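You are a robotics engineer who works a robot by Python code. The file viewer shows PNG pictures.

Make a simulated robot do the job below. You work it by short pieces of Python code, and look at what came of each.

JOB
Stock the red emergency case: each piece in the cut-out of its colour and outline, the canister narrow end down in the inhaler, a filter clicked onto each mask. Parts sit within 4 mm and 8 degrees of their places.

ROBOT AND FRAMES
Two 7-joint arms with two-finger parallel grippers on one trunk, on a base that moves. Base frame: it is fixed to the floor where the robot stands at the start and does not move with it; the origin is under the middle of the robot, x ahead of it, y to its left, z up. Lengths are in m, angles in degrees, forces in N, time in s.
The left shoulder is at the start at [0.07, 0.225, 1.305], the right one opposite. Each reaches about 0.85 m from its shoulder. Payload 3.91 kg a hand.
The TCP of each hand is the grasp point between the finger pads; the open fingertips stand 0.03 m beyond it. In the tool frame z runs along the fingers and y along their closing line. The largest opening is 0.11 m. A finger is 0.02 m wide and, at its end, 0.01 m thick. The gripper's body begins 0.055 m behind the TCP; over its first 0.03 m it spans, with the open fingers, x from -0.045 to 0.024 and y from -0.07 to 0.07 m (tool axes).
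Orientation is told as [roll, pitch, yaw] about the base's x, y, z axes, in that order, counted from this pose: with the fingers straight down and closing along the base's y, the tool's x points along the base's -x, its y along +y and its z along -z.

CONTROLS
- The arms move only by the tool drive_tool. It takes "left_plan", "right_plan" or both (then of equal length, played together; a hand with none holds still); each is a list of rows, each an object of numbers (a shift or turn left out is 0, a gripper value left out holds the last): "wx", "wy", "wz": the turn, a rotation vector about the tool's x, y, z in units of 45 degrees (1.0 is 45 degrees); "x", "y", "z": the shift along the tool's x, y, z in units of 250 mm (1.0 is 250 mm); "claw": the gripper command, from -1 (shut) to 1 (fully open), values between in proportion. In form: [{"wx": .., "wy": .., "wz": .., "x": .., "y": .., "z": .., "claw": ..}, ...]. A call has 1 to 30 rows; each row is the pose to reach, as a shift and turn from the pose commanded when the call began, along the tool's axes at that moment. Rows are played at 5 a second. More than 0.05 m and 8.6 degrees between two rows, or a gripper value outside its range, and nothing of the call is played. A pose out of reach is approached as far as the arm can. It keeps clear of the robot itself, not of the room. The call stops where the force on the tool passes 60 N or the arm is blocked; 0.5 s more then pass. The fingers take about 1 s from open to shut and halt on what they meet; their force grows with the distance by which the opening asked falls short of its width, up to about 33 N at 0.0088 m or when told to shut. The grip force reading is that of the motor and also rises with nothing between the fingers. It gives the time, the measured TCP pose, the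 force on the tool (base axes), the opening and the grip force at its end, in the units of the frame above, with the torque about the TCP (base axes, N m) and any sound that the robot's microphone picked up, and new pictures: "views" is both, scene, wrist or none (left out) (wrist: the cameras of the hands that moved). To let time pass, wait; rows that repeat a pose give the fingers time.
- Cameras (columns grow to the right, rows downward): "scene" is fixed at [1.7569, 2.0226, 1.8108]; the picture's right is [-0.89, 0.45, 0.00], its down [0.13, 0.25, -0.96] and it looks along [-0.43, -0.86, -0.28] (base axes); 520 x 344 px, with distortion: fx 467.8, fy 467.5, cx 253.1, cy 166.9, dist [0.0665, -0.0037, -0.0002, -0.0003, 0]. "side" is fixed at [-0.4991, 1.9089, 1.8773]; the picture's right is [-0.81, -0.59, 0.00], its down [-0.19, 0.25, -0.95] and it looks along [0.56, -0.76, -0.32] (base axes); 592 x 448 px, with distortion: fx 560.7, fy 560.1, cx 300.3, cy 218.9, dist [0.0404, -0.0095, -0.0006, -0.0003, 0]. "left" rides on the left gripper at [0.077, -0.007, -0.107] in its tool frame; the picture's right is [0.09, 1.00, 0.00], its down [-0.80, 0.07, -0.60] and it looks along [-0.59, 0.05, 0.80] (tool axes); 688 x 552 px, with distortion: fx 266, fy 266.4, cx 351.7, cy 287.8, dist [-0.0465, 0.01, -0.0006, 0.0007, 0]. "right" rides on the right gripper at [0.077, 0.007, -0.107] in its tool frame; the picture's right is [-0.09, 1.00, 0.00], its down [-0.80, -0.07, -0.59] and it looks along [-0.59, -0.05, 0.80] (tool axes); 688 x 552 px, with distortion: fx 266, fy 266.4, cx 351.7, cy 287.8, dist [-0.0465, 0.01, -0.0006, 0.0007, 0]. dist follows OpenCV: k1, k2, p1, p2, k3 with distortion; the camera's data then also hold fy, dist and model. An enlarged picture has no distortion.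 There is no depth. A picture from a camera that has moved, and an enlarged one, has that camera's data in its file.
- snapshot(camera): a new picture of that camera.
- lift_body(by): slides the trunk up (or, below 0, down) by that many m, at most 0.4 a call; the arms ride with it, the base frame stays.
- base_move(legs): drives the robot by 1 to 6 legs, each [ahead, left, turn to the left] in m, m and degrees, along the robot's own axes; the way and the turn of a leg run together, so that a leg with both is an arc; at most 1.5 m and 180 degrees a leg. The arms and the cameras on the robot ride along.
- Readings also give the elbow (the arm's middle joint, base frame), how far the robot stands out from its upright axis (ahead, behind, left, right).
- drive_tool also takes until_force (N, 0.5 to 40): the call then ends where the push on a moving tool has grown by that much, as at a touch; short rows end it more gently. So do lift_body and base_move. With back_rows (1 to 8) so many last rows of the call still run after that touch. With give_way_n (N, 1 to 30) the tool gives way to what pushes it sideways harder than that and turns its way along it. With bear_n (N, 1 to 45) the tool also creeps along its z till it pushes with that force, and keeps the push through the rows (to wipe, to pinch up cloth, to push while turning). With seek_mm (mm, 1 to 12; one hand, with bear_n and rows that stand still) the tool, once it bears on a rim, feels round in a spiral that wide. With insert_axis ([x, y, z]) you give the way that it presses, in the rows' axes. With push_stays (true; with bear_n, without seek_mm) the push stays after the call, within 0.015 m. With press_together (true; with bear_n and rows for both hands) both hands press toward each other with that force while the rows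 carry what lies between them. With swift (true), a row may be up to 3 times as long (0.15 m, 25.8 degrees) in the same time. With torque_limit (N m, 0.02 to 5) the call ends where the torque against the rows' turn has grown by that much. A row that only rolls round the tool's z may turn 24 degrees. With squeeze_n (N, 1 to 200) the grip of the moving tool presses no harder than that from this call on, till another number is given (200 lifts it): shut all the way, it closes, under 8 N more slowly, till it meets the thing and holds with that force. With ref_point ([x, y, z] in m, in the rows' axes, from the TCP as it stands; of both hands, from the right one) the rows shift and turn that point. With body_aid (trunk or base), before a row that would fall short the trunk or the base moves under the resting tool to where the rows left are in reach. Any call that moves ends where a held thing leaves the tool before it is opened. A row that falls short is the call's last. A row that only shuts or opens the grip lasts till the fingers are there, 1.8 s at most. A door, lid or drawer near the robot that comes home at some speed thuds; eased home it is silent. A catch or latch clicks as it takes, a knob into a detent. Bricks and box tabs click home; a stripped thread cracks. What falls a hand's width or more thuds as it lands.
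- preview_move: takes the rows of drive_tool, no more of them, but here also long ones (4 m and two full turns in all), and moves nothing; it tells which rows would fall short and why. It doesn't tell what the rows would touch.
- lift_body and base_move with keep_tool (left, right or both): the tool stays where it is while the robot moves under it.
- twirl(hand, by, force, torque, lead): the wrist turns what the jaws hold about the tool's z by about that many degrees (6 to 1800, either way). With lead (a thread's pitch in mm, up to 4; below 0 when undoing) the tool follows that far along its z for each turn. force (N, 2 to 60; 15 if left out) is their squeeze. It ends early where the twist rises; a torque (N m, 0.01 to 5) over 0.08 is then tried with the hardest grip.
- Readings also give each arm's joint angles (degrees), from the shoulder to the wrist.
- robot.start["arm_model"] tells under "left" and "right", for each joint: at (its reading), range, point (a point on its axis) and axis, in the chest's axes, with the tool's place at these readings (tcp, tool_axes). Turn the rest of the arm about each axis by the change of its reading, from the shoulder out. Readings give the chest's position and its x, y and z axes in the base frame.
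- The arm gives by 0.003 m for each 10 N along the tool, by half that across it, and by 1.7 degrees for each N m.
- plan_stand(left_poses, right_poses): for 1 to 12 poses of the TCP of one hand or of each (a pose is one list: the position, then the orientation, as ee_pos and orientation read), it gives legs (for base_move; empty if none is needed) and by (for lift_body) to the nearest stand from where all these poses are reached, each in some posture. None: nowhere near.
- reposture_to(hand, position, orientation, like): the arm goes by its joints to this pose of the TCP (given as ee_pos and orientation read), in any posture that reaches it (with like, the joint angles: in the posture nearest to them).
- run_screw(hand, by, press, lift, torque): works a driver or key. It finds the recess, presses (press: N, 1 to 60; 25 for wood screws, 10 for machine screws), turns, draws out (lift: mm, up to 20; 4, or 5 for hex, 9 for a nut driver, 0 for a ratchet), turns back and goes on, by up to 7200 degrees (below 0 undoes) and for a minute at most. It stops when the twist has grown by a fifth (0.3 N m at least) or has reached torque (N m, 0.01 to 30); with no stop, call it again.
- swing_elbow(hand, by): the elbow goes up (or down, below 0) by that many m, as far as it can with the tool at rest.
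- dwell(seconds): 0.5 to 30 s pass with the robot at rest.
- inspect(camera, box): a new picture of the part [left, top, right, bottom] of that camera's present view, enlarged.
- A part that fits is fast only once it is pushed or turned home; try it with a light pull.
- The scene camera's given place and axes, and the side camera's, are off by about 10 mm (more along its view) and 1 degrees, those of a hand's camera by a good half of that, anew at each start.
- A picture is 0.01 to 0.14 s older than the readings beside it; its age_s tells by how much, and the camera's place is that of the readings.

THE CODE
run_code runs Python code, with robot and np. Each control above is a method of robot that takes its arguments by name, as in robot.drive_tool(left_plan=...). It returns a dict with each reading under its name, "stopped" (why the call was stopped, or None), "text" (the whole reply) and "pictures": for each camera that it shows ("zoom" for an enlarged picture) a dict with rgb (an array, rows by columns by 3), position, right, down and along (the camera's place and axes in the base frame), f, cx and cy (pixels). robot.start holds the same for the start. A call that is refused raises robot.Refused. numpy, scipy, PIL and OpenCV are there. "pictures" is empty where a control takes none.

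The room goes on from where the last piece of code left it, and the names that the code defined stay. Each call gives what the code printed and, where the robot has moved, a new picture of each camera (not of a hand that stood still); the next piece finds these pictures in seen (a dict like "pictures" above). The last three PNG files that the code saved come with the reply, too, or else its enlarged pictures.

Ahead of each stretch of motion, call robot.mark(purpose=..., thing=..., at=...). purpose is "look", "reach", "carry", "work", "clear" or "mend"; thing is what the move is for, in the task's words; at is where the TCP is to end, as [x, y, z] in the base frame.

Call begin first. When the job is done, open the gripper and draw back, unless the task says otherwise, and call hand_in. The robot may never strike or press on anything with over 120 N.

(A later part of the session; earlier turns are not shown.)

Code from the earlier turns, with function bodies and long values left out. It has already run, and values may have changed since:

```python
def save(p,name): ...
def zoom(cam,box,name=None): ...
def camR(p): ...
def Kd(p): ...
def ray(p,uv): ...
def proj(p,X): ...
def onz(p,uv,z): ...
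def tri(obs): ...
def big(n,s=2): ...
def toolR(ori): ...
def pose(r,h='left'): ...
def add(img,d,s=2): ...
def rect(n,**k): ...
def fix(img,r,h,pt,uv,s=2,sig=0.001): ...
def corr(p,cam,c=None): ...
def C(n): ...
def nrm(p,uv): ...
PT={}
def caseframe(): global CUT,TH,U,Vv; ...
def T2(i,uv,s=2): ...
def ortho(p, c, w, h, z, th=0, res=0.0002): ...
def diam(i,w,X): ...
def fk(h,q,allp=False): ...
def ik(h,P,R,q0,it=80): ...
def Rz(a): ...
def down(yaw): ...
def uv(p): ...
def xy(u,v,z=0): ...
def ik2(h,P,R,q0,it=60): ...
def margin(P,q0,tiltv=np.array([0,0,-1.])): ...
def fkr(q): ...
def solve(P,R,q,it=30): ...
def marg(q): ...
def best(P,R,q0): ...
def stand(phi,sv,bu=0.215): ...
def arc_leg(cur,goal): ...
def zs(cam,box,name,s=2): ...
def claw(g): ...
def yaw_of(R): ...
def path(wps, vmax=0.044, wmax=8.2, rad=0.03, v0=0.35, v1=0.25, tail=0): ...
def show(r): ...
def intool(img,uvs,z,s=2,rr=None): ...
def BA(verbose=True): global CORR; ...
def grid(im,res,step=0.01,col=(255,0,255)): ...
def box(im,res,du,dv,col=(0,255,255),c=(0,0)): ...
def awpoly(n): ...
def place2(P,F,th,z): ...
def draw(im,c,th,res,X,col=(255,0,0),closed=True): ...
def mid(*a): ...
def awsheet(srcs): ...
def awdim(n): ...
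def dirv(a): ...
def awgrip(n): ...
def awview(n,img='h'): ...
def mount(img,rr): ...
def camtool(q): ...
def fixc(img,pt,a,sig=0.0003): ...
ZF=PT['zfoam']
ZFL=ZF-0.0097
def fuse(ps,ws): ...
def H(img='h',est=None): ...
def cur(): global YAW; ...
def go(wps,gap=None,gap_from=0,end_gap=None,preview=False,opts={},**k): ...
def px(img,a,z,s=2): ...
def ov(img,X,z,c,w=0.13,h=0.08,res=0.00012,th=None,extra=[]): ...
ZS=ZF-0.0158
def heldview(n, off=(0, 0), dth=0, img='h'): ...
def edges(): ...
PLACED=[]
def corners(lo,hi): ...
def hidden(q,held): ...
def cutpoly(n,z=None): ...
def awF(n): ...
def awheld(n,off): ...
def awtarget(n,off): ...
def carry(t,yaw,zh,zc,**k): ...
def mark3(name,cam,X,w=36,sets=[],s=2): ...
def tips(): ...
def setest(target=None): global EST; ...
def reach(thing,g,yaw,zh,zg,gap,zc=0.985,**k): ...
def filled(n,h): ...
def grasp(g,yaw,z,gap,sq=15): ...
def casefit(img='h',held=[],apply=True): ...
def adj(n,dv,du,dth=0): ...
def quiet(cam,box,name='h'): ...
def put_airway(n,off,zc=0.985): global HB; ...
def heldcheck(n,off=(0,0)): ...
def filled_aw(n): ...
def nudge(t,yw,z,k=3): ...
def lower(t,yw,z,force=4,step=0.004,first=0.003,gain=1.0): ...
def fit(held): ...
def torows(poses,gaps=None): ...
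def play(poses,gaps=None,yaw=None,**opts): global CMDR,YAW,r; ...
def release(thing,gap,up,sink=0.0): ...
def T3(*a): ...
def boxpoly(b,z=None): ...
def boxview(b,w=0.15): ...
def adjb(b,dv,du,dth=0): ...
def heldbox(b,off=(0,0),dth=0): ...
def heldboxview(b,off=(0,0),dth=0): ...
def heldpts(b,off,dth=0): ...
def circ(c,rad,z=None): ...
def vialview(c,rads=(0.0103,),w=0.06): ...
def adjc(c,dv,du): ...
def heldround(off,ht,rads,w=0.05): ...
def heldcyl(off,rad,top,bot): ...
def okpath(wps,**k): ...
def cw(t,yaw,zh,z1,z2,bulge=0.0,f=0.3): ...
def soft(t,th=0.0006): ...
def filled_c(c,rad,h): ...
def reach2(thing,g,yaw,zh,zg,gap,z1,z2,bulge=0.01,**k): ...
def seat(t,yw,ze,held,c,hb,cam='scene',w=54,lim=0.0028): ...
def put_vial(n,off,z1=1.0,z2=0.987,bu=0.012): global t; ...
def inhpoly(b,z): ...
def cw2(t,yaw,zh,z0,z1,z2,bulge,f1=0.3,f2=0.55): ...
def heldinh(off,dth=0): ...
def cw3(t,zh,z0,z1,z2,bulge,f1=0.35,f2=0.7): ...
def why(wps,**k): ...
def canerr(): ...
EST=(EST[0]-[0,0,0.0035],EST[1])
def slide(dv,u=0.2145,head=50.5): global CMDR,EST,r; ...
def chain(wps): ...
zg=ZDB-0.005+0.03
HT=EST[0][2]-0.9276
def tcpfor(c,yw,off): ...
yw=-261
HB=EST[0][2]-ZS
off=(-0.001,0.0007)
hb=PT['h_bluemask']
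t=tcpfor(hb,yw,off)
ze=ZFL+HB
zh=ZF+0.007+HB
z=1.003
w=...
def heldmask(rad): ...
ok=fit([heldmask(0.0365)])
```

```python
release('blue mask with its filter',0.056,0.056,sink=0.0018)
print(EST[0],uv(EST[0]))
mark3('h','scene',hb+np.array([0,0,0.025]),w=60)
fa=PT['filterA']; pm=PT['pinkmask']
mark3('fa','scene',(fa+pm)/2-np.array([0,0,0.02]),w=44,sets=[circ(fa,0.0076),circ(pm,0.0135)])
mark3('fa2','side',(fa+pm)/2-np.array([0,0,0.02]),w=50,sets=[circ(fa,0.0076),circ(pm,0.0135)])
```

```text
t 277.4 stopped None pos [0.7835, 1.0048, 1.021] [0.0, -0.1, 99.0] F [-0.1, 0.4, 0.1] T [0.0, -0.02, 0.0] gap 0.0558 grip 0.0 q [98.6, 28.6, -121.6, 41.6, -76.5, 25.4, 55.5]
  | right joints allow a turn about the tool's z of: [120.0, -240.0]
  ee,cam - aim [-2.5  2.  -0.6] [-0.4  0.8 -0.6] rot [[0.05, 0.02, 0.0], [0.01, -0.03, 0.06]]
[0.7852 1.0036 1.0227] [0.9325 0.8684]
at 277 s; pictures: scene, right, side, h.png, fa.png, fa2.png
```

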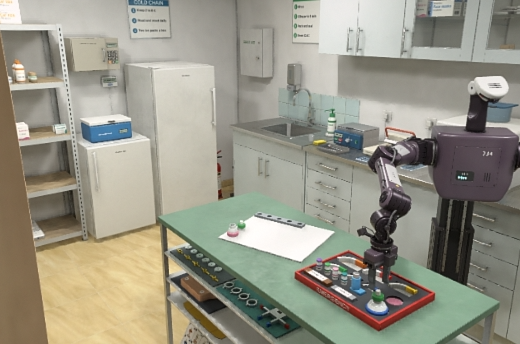

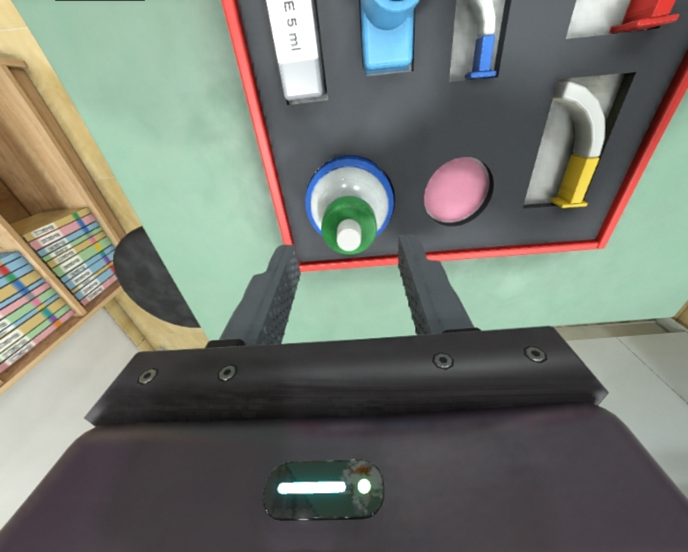

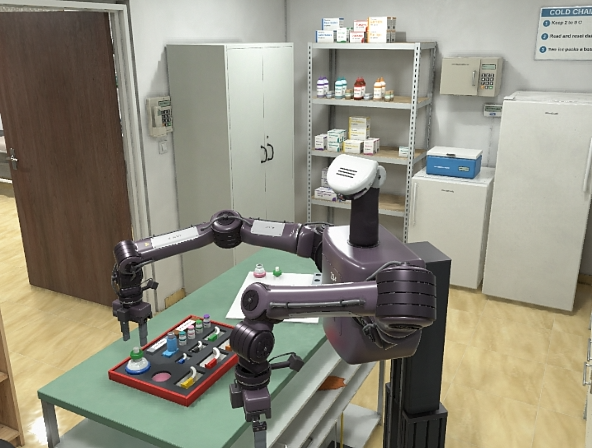

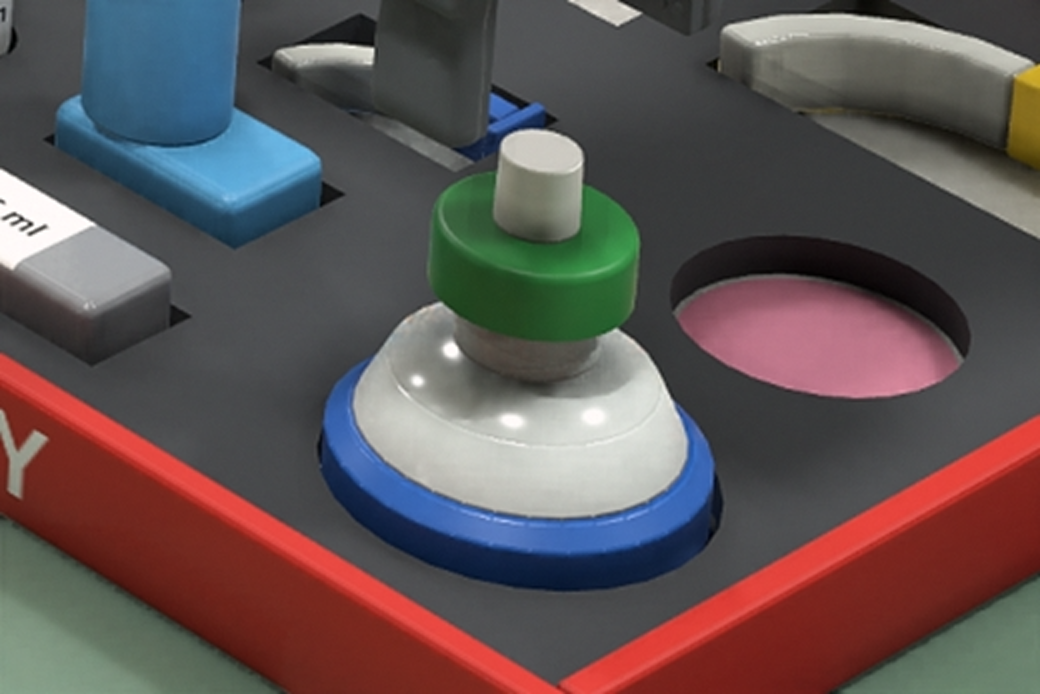

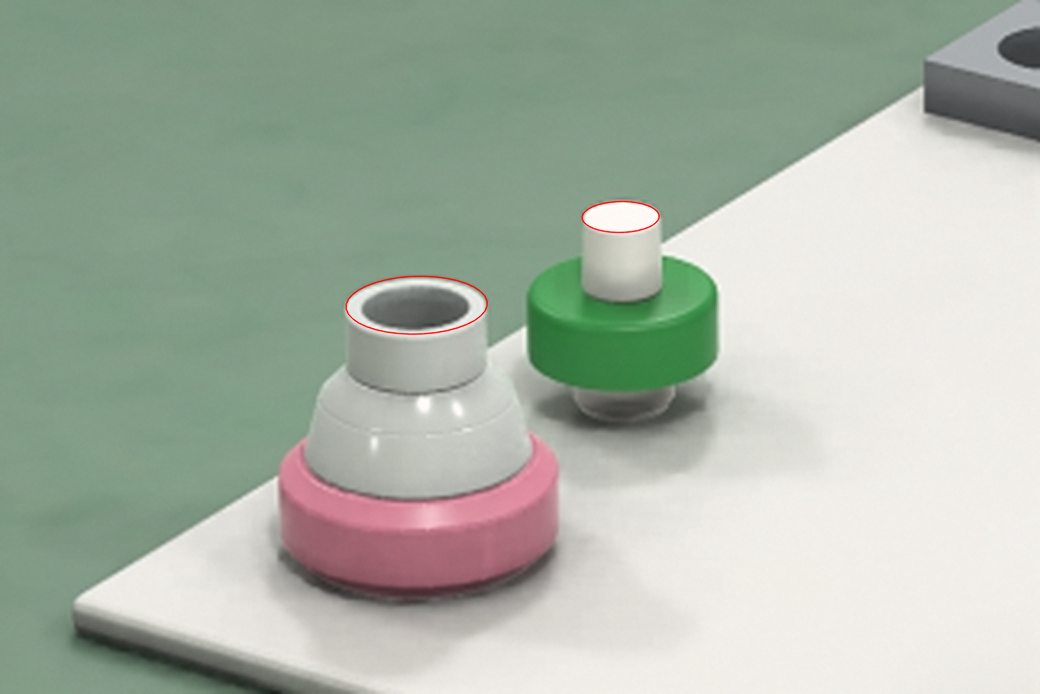

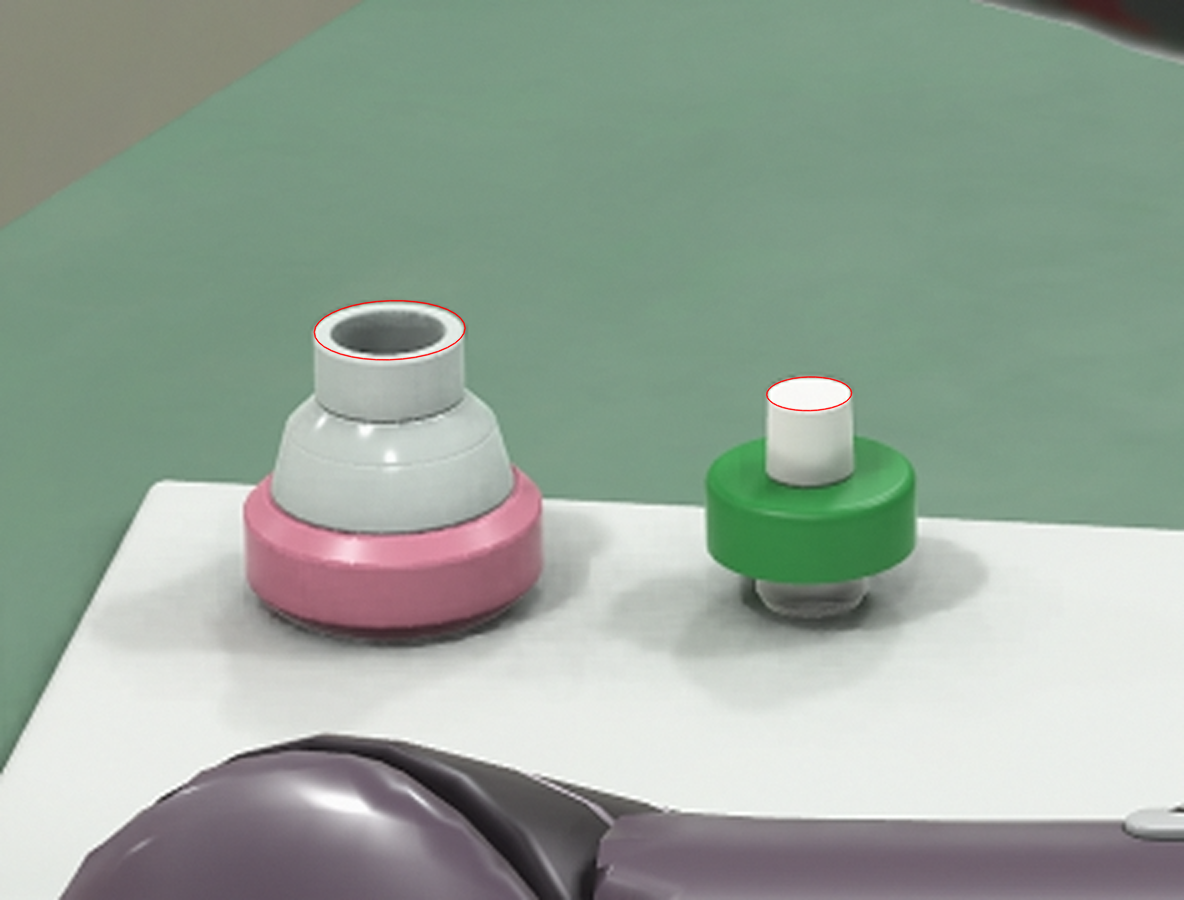

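```python
PLACED.append(np.vstack([circ(np.array([hb[0],hb[1],z_]),r_) for z_,r_ in((ZF,0.036),(0.912,0.036),(0.958,0.019),(0.973,0.008))]))
g=PT['filterA'].copy()
robot.mark(purpose='reach',thing='second filter',at=[float(g[0]),float(g[1]),float(zg)])
slide(-0.37)
print(EST[0],uv(EST[0]),cur()[2])
for z in (1.0,0.99,0.98):
    w=[(*xy(0.925,0.42,z+0.005),-261),(*xy(0.91,0.33,z),-261),(*xy(0.895,0.16,z),-261),(*xy(0.903,0.07,0.985),-261),(g[0],g[1],0.972,-261)]
    print(z,why(w))
```

```text
t 280.4 stopped None pos [0.84, 0.6415, 1.022] [0.0, -0.2, 99.2] F [-0.5, 0.0, 0.0] T [-0.02, 0.03, -0.01] gap 0.0558 grip 0.0 q [98.6, 28.6, -121.6, 41.5, -76.5, 25.4, 55.5]
[0.1569, 0.3834, 51.0] [0.2149 0.3541]
[0.8408 0.6402 1.0229] [0.9306 0.5008] -260.8759110187175
1.0 (13, 'every row is in reach')
0.99 (13, 'every row is in reach')
0.98 (13, 'every row is in reach')
at 280 s; pictures: scene, right, left, side
```

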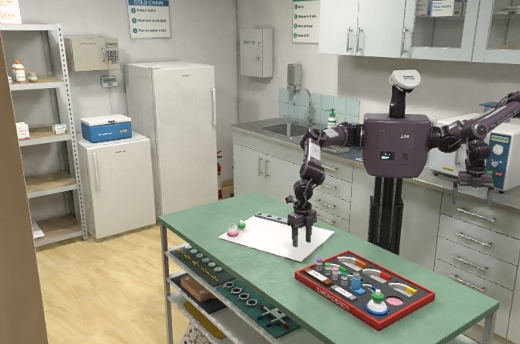

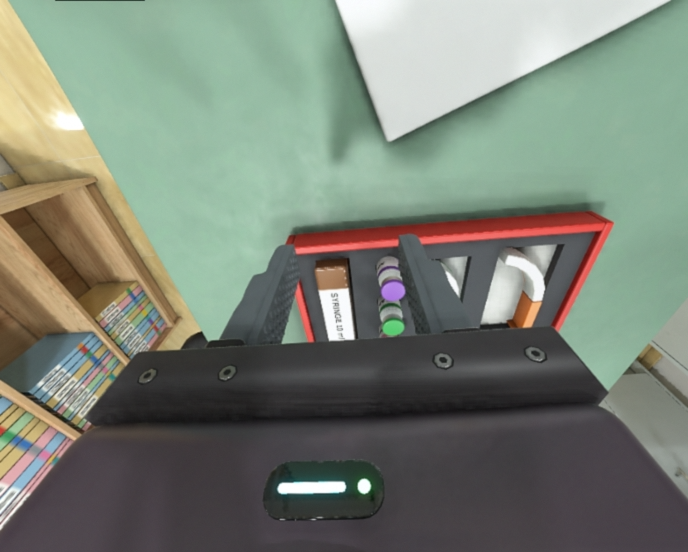

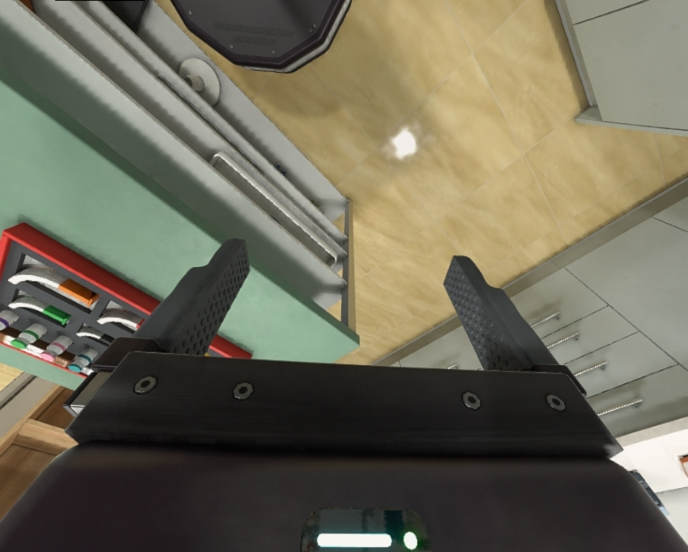

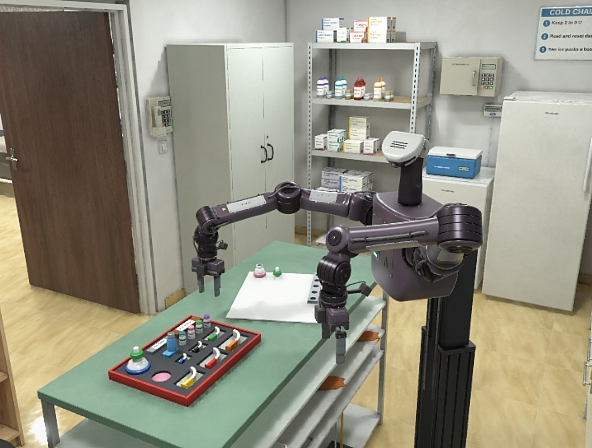

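```python
z=0.992
w=[(*xy(0.925,0.42,z+0.008),-261),(*xy(0.91,0.33,z),-261),(*xy(0.897,0.16,z),-261),(*xy(0.903,0.07,0.986),-261),(g[0],g[1],0.972,-261)]
pm=PT['pinkmask']
print(chain(w+[(g[0],g[1],0.924,-261),(g[0],g[1],0.99,-261),(pm[0],pm[1],0.995,-261),(pm[0],pm[1],0.958,-261)]))
go(w,gap=0.052,opts=dict(squeeze_n=200))
quiet('right',[200,150,430,330])
a1=vialview(g,(0.0076,),0.06); a2=vialview(np.array([g[0],g[1],ZS+0.0255]),(0.0185,),0.06)
save(np.hstack([a1,a2]),'v.png')
a1=vialview(pm,(0.0105,0.0135),0.07); save(a1,'v2.png')
mark3('fa','scene',(fa+pm)/2-np.array([0,0,0.005]),w=50)
```

```text
every row is in reach
t 284.0 stopped None pos [0.8854, 0.2022, 0.9703] [0.1, 0.1, 99.2] F [0.5, 0.0, 1.3] T [0.0, 0.01, 0.0] gap 0.0521 grip 0.0 q [106.3, 91.3, -119.9, 65.1, -77.4, 5.4, 16.0]
  | right joints allow a turn about the tool's z of: [150.0, -180.0]
  ee,cam - aim [ 0.1  2.8 -0.2] [ 0.8  0.9 -0.3] rot [[-0.11, 0.08, 0.2], [0.06, 0.07, 0.13]]
at 284 s; pictures: scene, right, side, v.png, v2.png, fa.png
```

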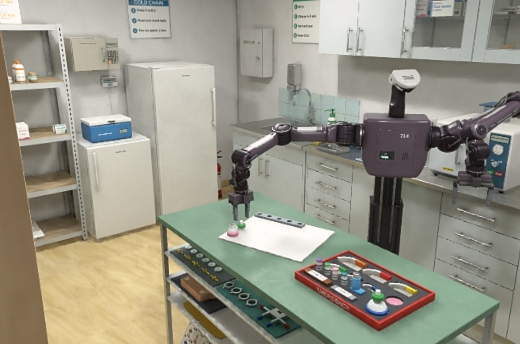

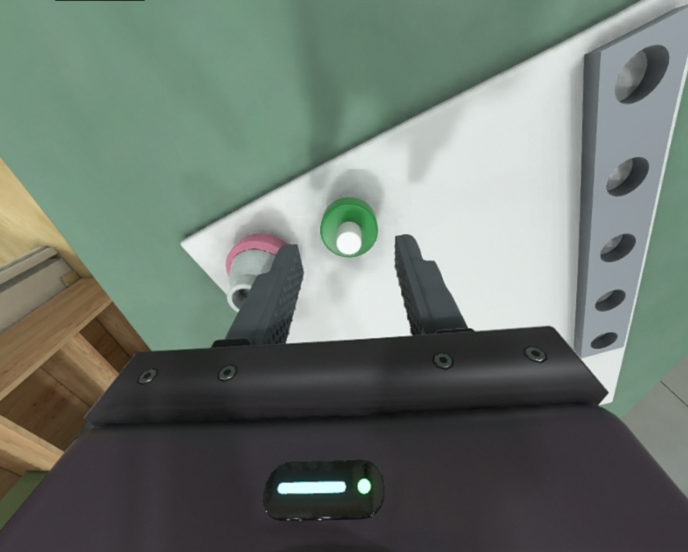

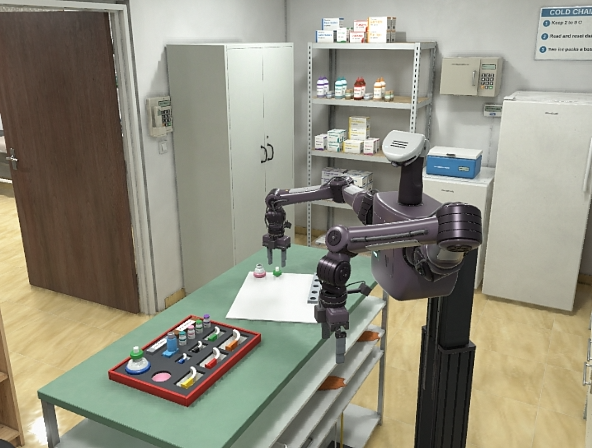

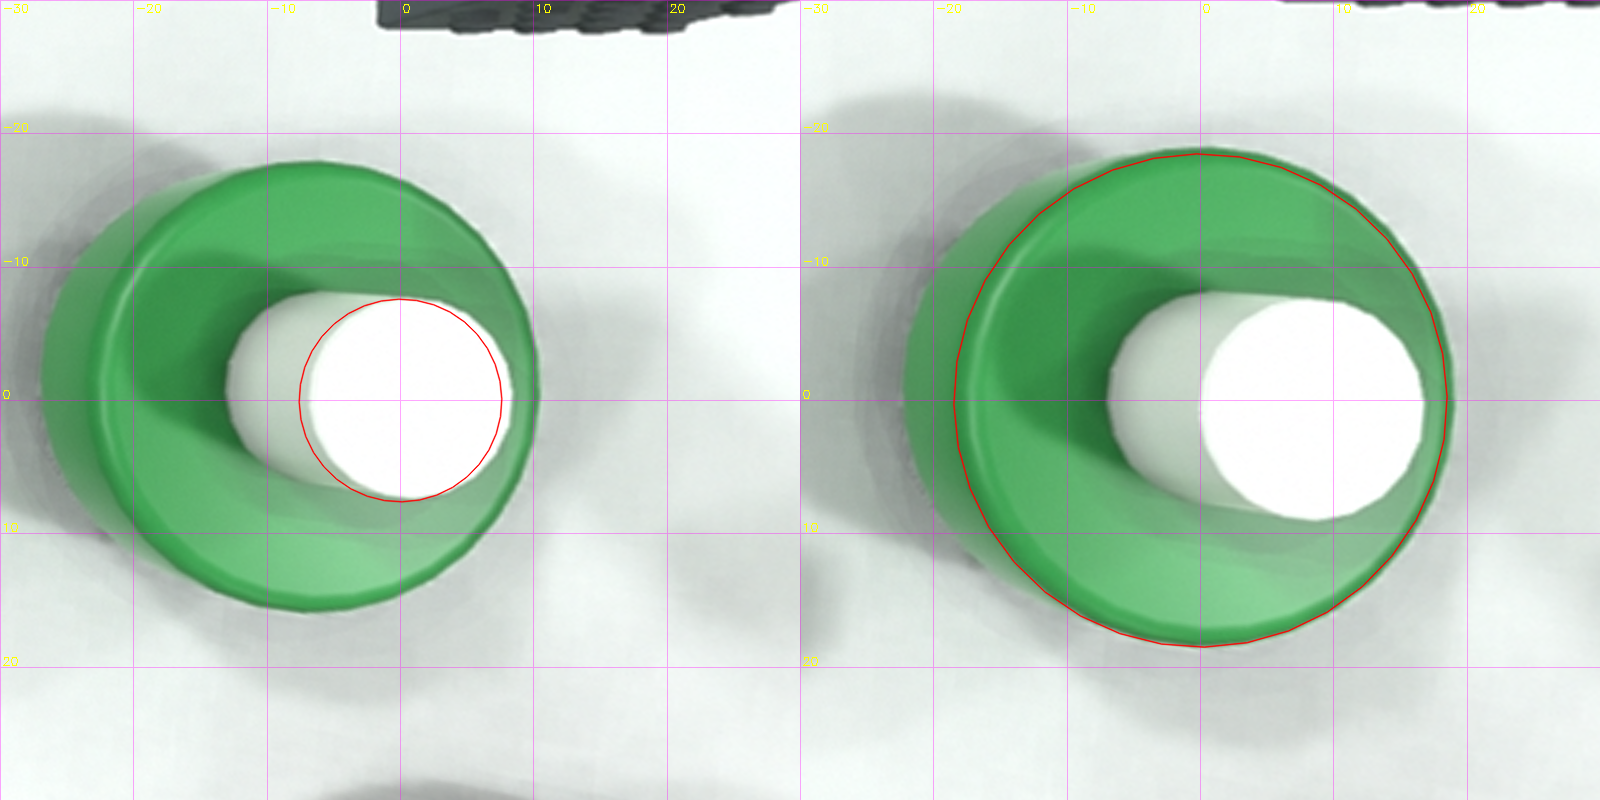

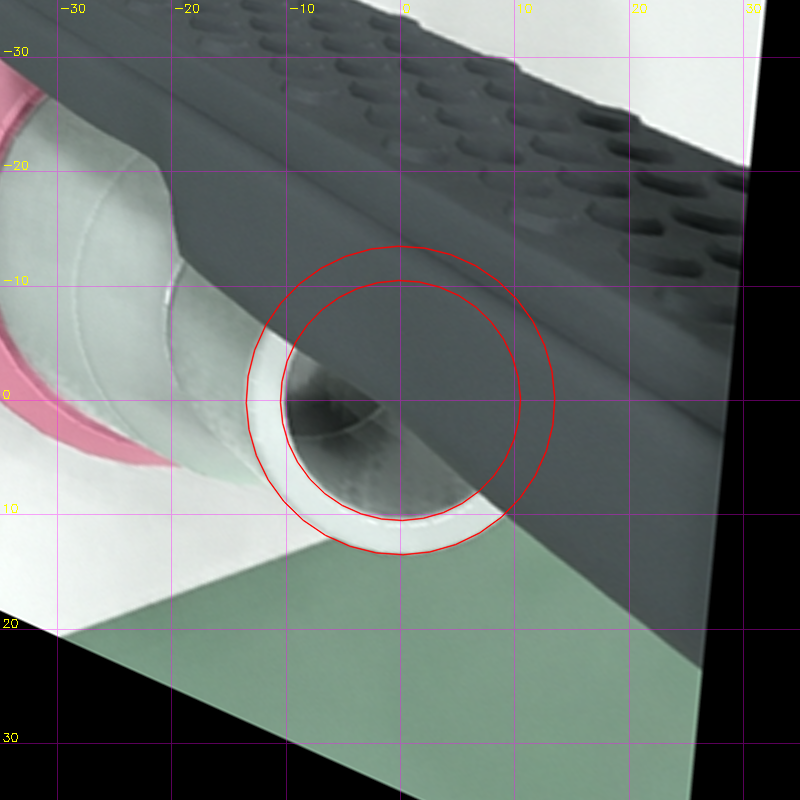

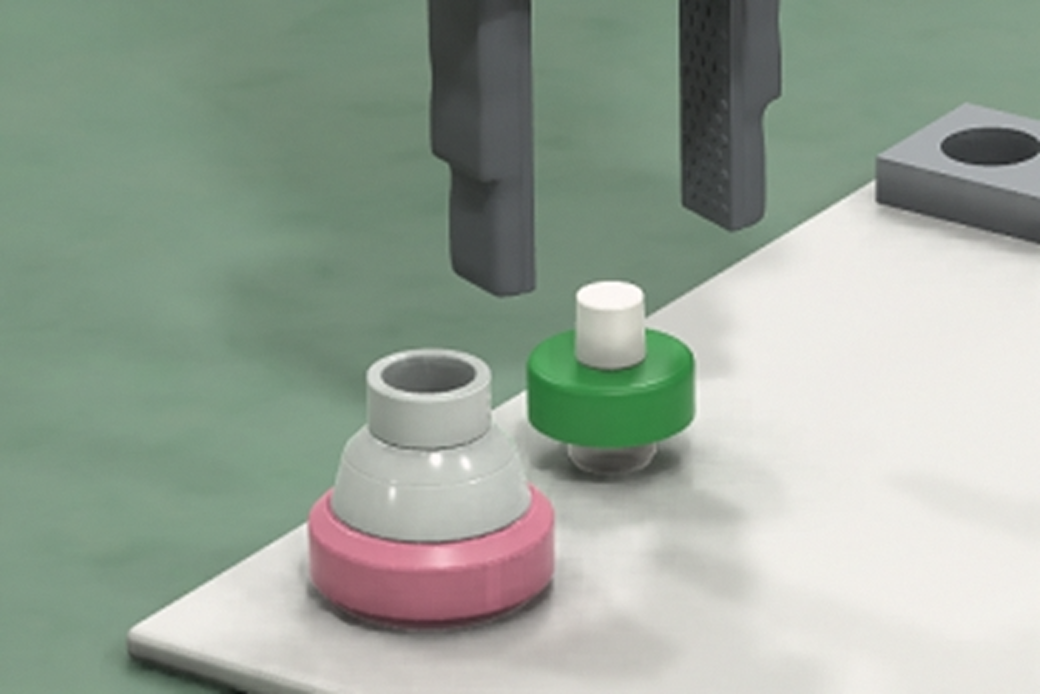

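```python
g=adjc(g,0.8,-0.2)
grasp(g,-261,zg+0.0005,0.052,sq=30)
print(EST[0], (EST[0]-g)[:2]*1e3)
HB=EST[0][2]-ZS; HT=EST[0][2]-0.9276; print(HB,HT)
a1=heldround((0,0),HT,(0.0076,),0.06); a2=heldround((0,0),HB-0.0255,(0.0185,),0.06); save(np.hstack([a1,a2]),'v.png')
mark3('fa','side',(fa+pm)/2-np.array([0,0,0.015]),w=50)
```

```text
t 286.8 stopped None pos [0.886, 0.2006, 0.9254] [-0.1, 0.4, 99.2] F [-0.1, 0.5, 0.0] T [0.0, 0.04, -0.01] gap 0.0359 grip 33.2 q [99.0, 88.3, -124.4, 63.9, -66.9, 10.8, 19.4]
  | right_mean force: [-0.14, 0.17, -0.14] / right joints allow a turn about the tool's z of: [150.0, -190.0]
  ee,cam - aim [1.  0.4 2.5] [ 0.9 -1.   2.9] rot [[-0.38, -0.16, 0.2], [-0.29, -0.09, 0.13]]
[0.8856 0.1999 0.9261] [ 0.596  -0.2507]
0.03923578049822807 -0.0014967743485547746
at 287 s; pictures: scene, right, side, v.png, fa.png
```

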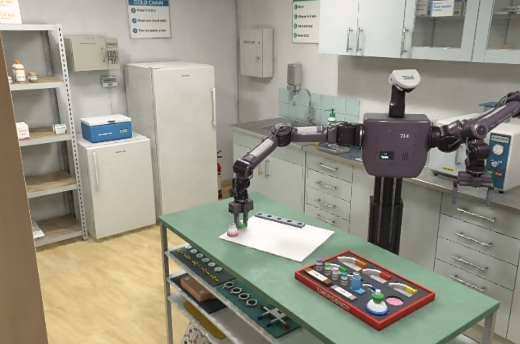

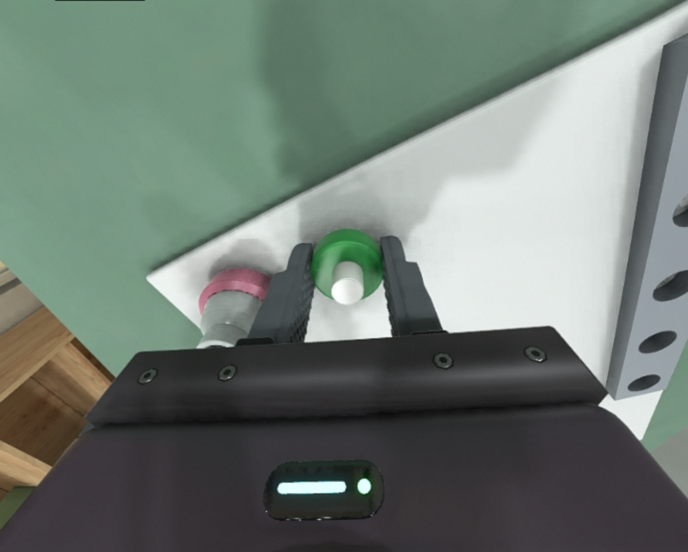

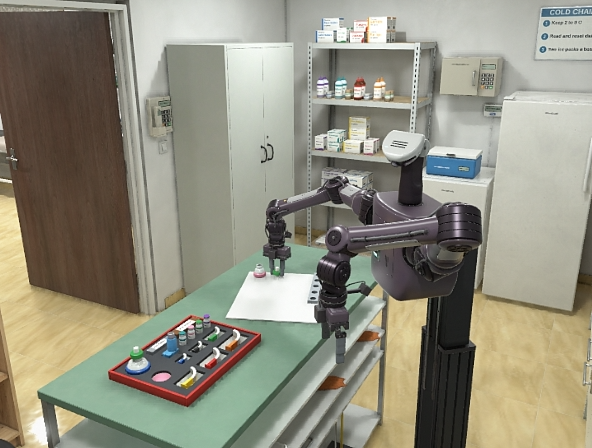

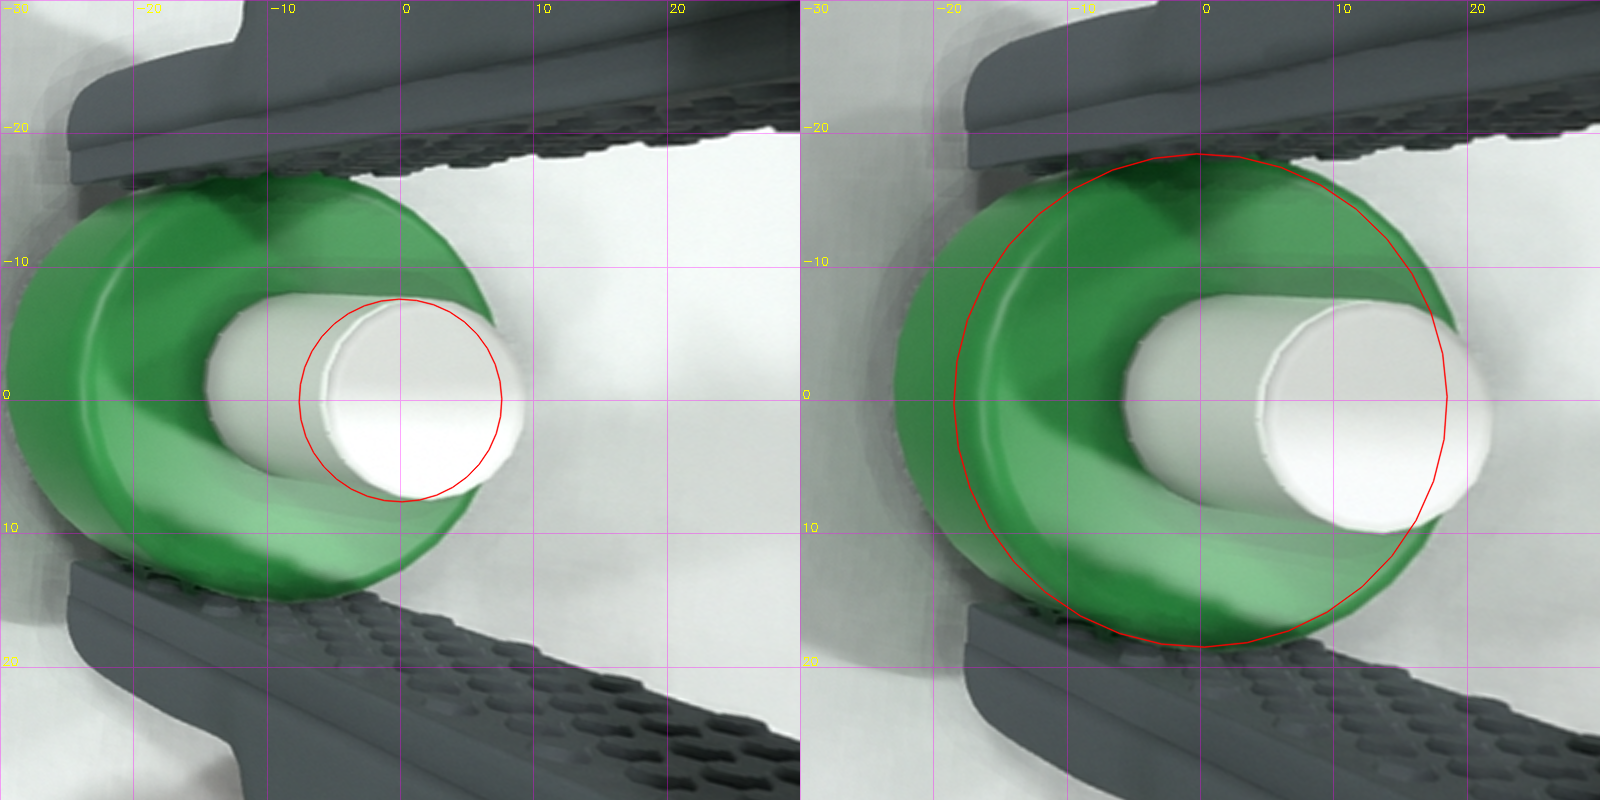

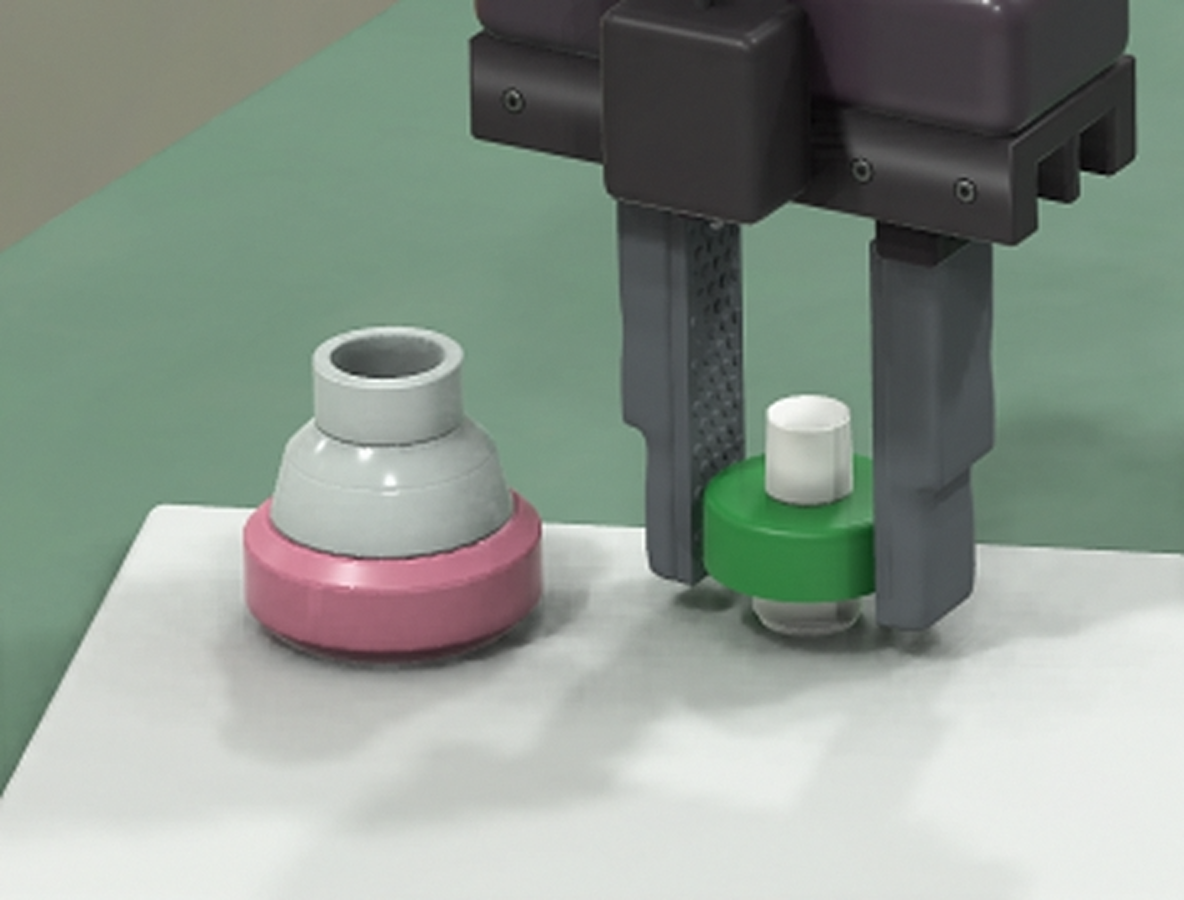

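```python
HB-=0.0013; HT-=0.0013; off=(-0.0006,-0.0004)
t=tcpfor(pm,yw,off); zh=pm[2]+0.006+HB; zin=pm[2]-0.012+HB
p=EST[0]; 
w=[(p[0],p[1],zh+0.004,yw),(p[0]+0.5*(t[0]-p[0]),p[1]+0.5*(t[1]-p[1]),zh+0.014,yw),(t[0],t[1],zh+0.008,yw),(t[0],t[1],zh,yw)]
print(why(w,rad=0.015,vmax=0.03))
robot.mark(purpose='carry',thing='second filter onto the pink mask',at=[float(t[0]),float(t[1]),float(zin)])
go(w,rad=0.015,vmax=0.03)
quiet('right',[250,130,450,330])
a1=vialview(pm,(0.0105,0.0135),0.07); a2=vialview(np.array([pm[0],pm[1],ZS+0.016]),(0.0268,),0.07); save(np.hstack([a1,a2]),'v.png')
print((t-EST[0])[:2]*1e3, EST[0][2]-HB-pm[2])
mark3('bm','scene',np.array([pm[0],pm[1],0.94]),w=26)
mark3('bm2','side',np.array([pm[0],pm[1],0.94]),w=30)
```

```text
(8, 'every row is in reach')
t 288.9 stopped None pos [0.9467, 0.2395, 0.9796] [0.0, -0.1, 99.2] F [-0.5, -0.1, -0.5] T [-0.02, 0.01, 0.01] gap 0.0359 grip 33.1 q [95.0, 72.3, -117.7, 40.6, -75.4, 18.3, 12.0]
  | right joints allow a turn about the tool's z of: [170.0, -190.0]
  ee,cam - aim [-1.7 -0.2 -1. ] [ 0.2 -1.  -1.2] rot [[0.1, 0.02, 0.2], [0.21, -0.11, 0.13]]
[0.3591 0.4034] 0.0053084040870794436
at 289 s; pictures: scene, right, side, v.png, bm.png, bm2.png
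```

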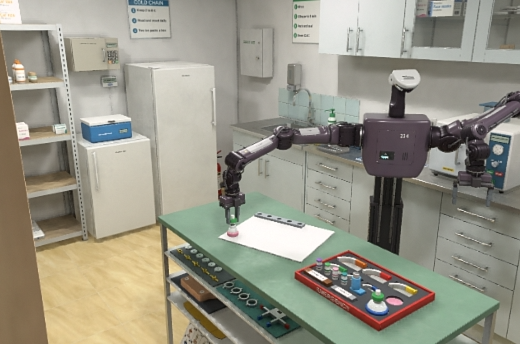

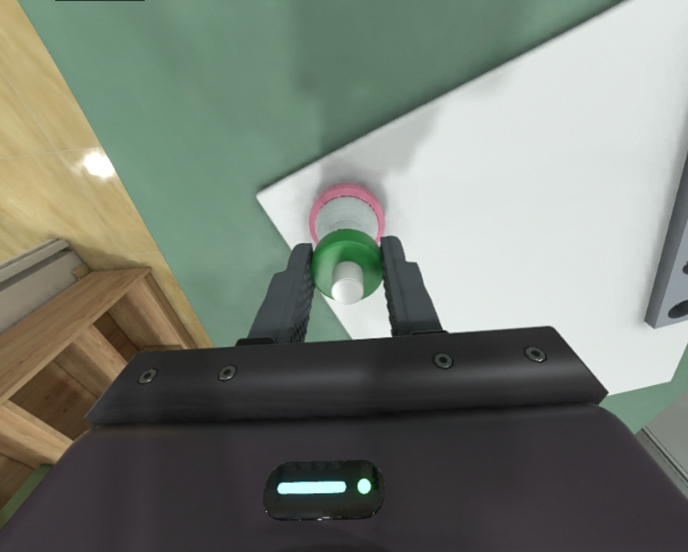

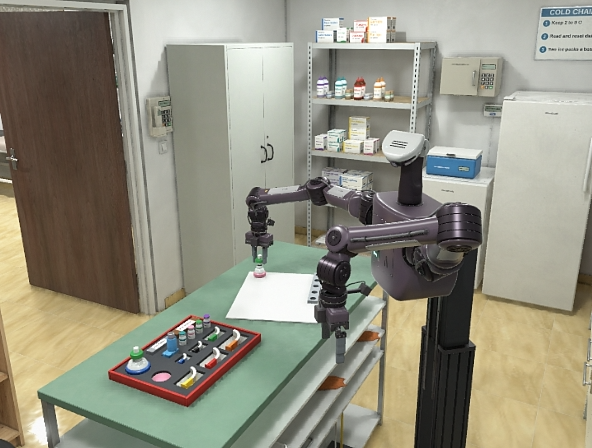

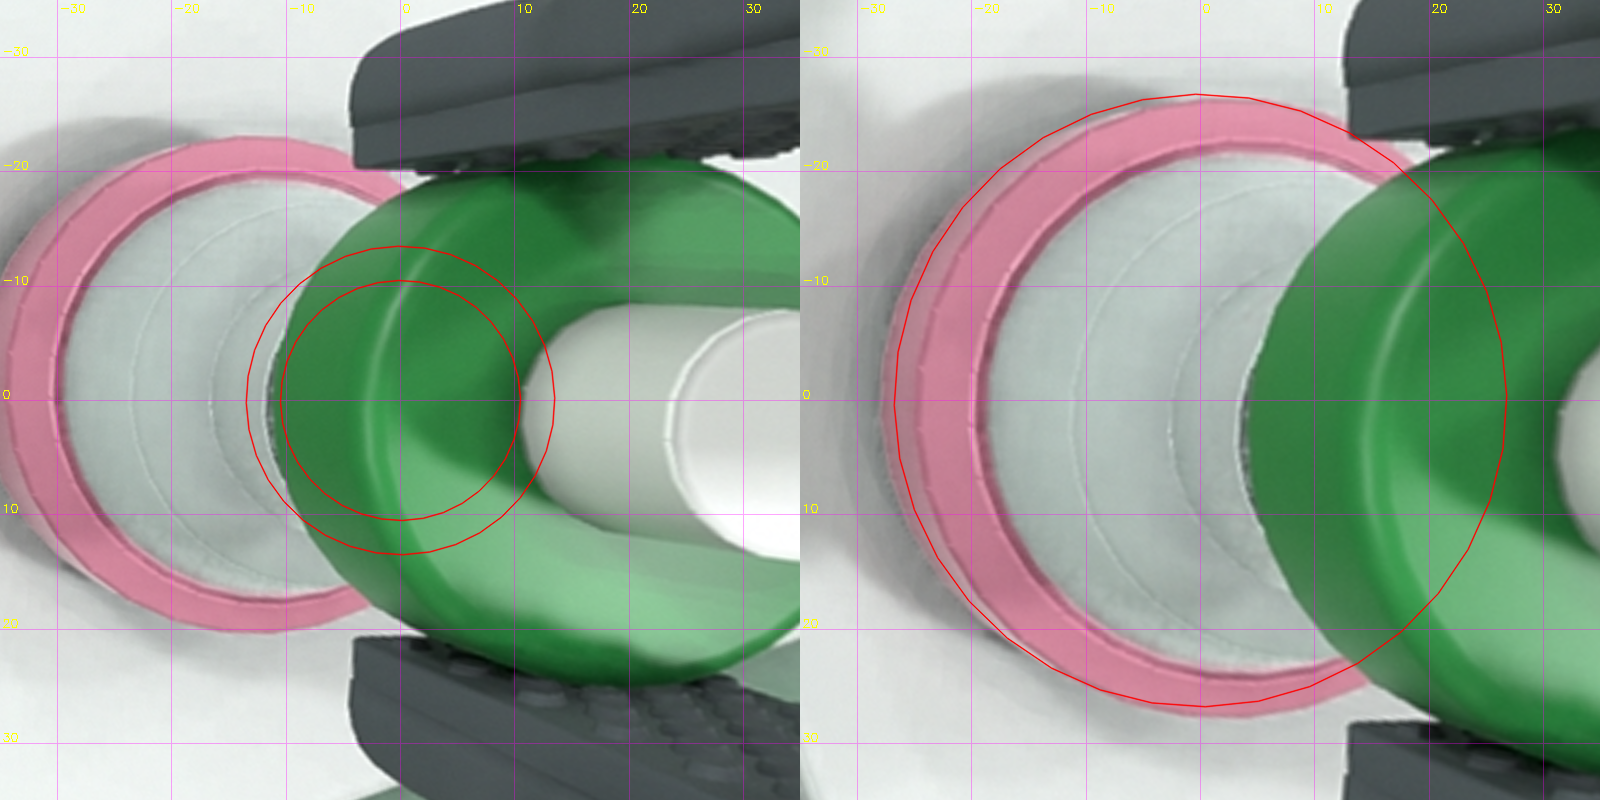

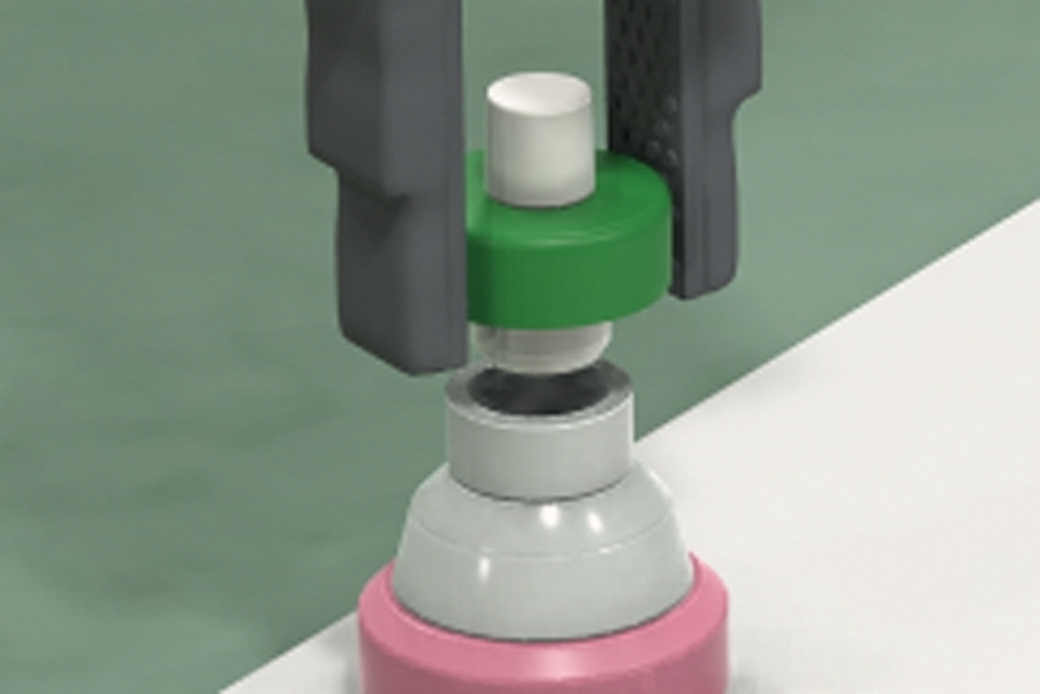

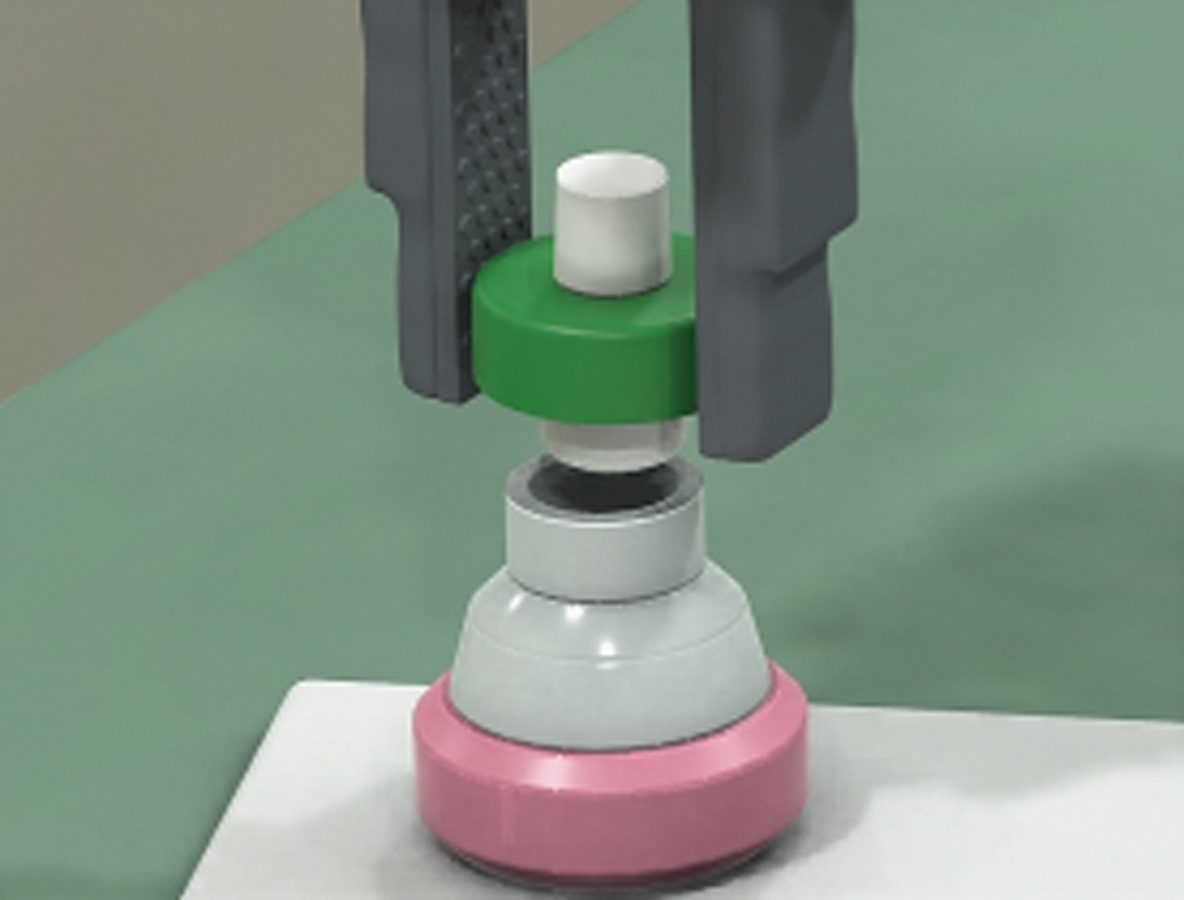

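```python
tt=EST[0]+np.array([0.0008,0.0005,0])
robot.mark(purpose='work',thing='click the filter onto the pink mask',at=[float(tt[0]),float(tt[1]),float(zin)])
lower(tt,yw,zin-0.002,force=5,step=0.003,first=0.003)
print('depth',(pm[2]-(EST[0][2]-HB))*1e3)
mark3('bm','scene',np.array([pm[0],pm[1],0.94]),w=26)
mark3('bm2','side',np.array([pm[0],pm[1],0.94]),w=30)
```

```text
t 291.4 stopped stopped in row 9 (right hand): the force on the tool changed by as much as was asked; the commanded pose now lies on the row's line, as far along as the tool got pos [0.948, 0.2408, 0.9633] [0.0, -0.1, 99.2] F [0.1, -0.4, 1.3] T [-0.01, 0.04, -0.01] gap 0.0359 grip 33.3 q [91.3, 70.9, -117.4, 39.0, -72.8, 20.5, 12.7]
  | right joints allow a turn about the tool's z of: [170.0, -190.0] / heard: snap / stopped in row 9 (right hand): the force on the tool changed by as much as was asked; the commanded pose now lies on the row's line, as far along as the tool got
depth 11.29094874032166
at 291 s; pictures: scene, right, side, bm.png, bm2.png
```

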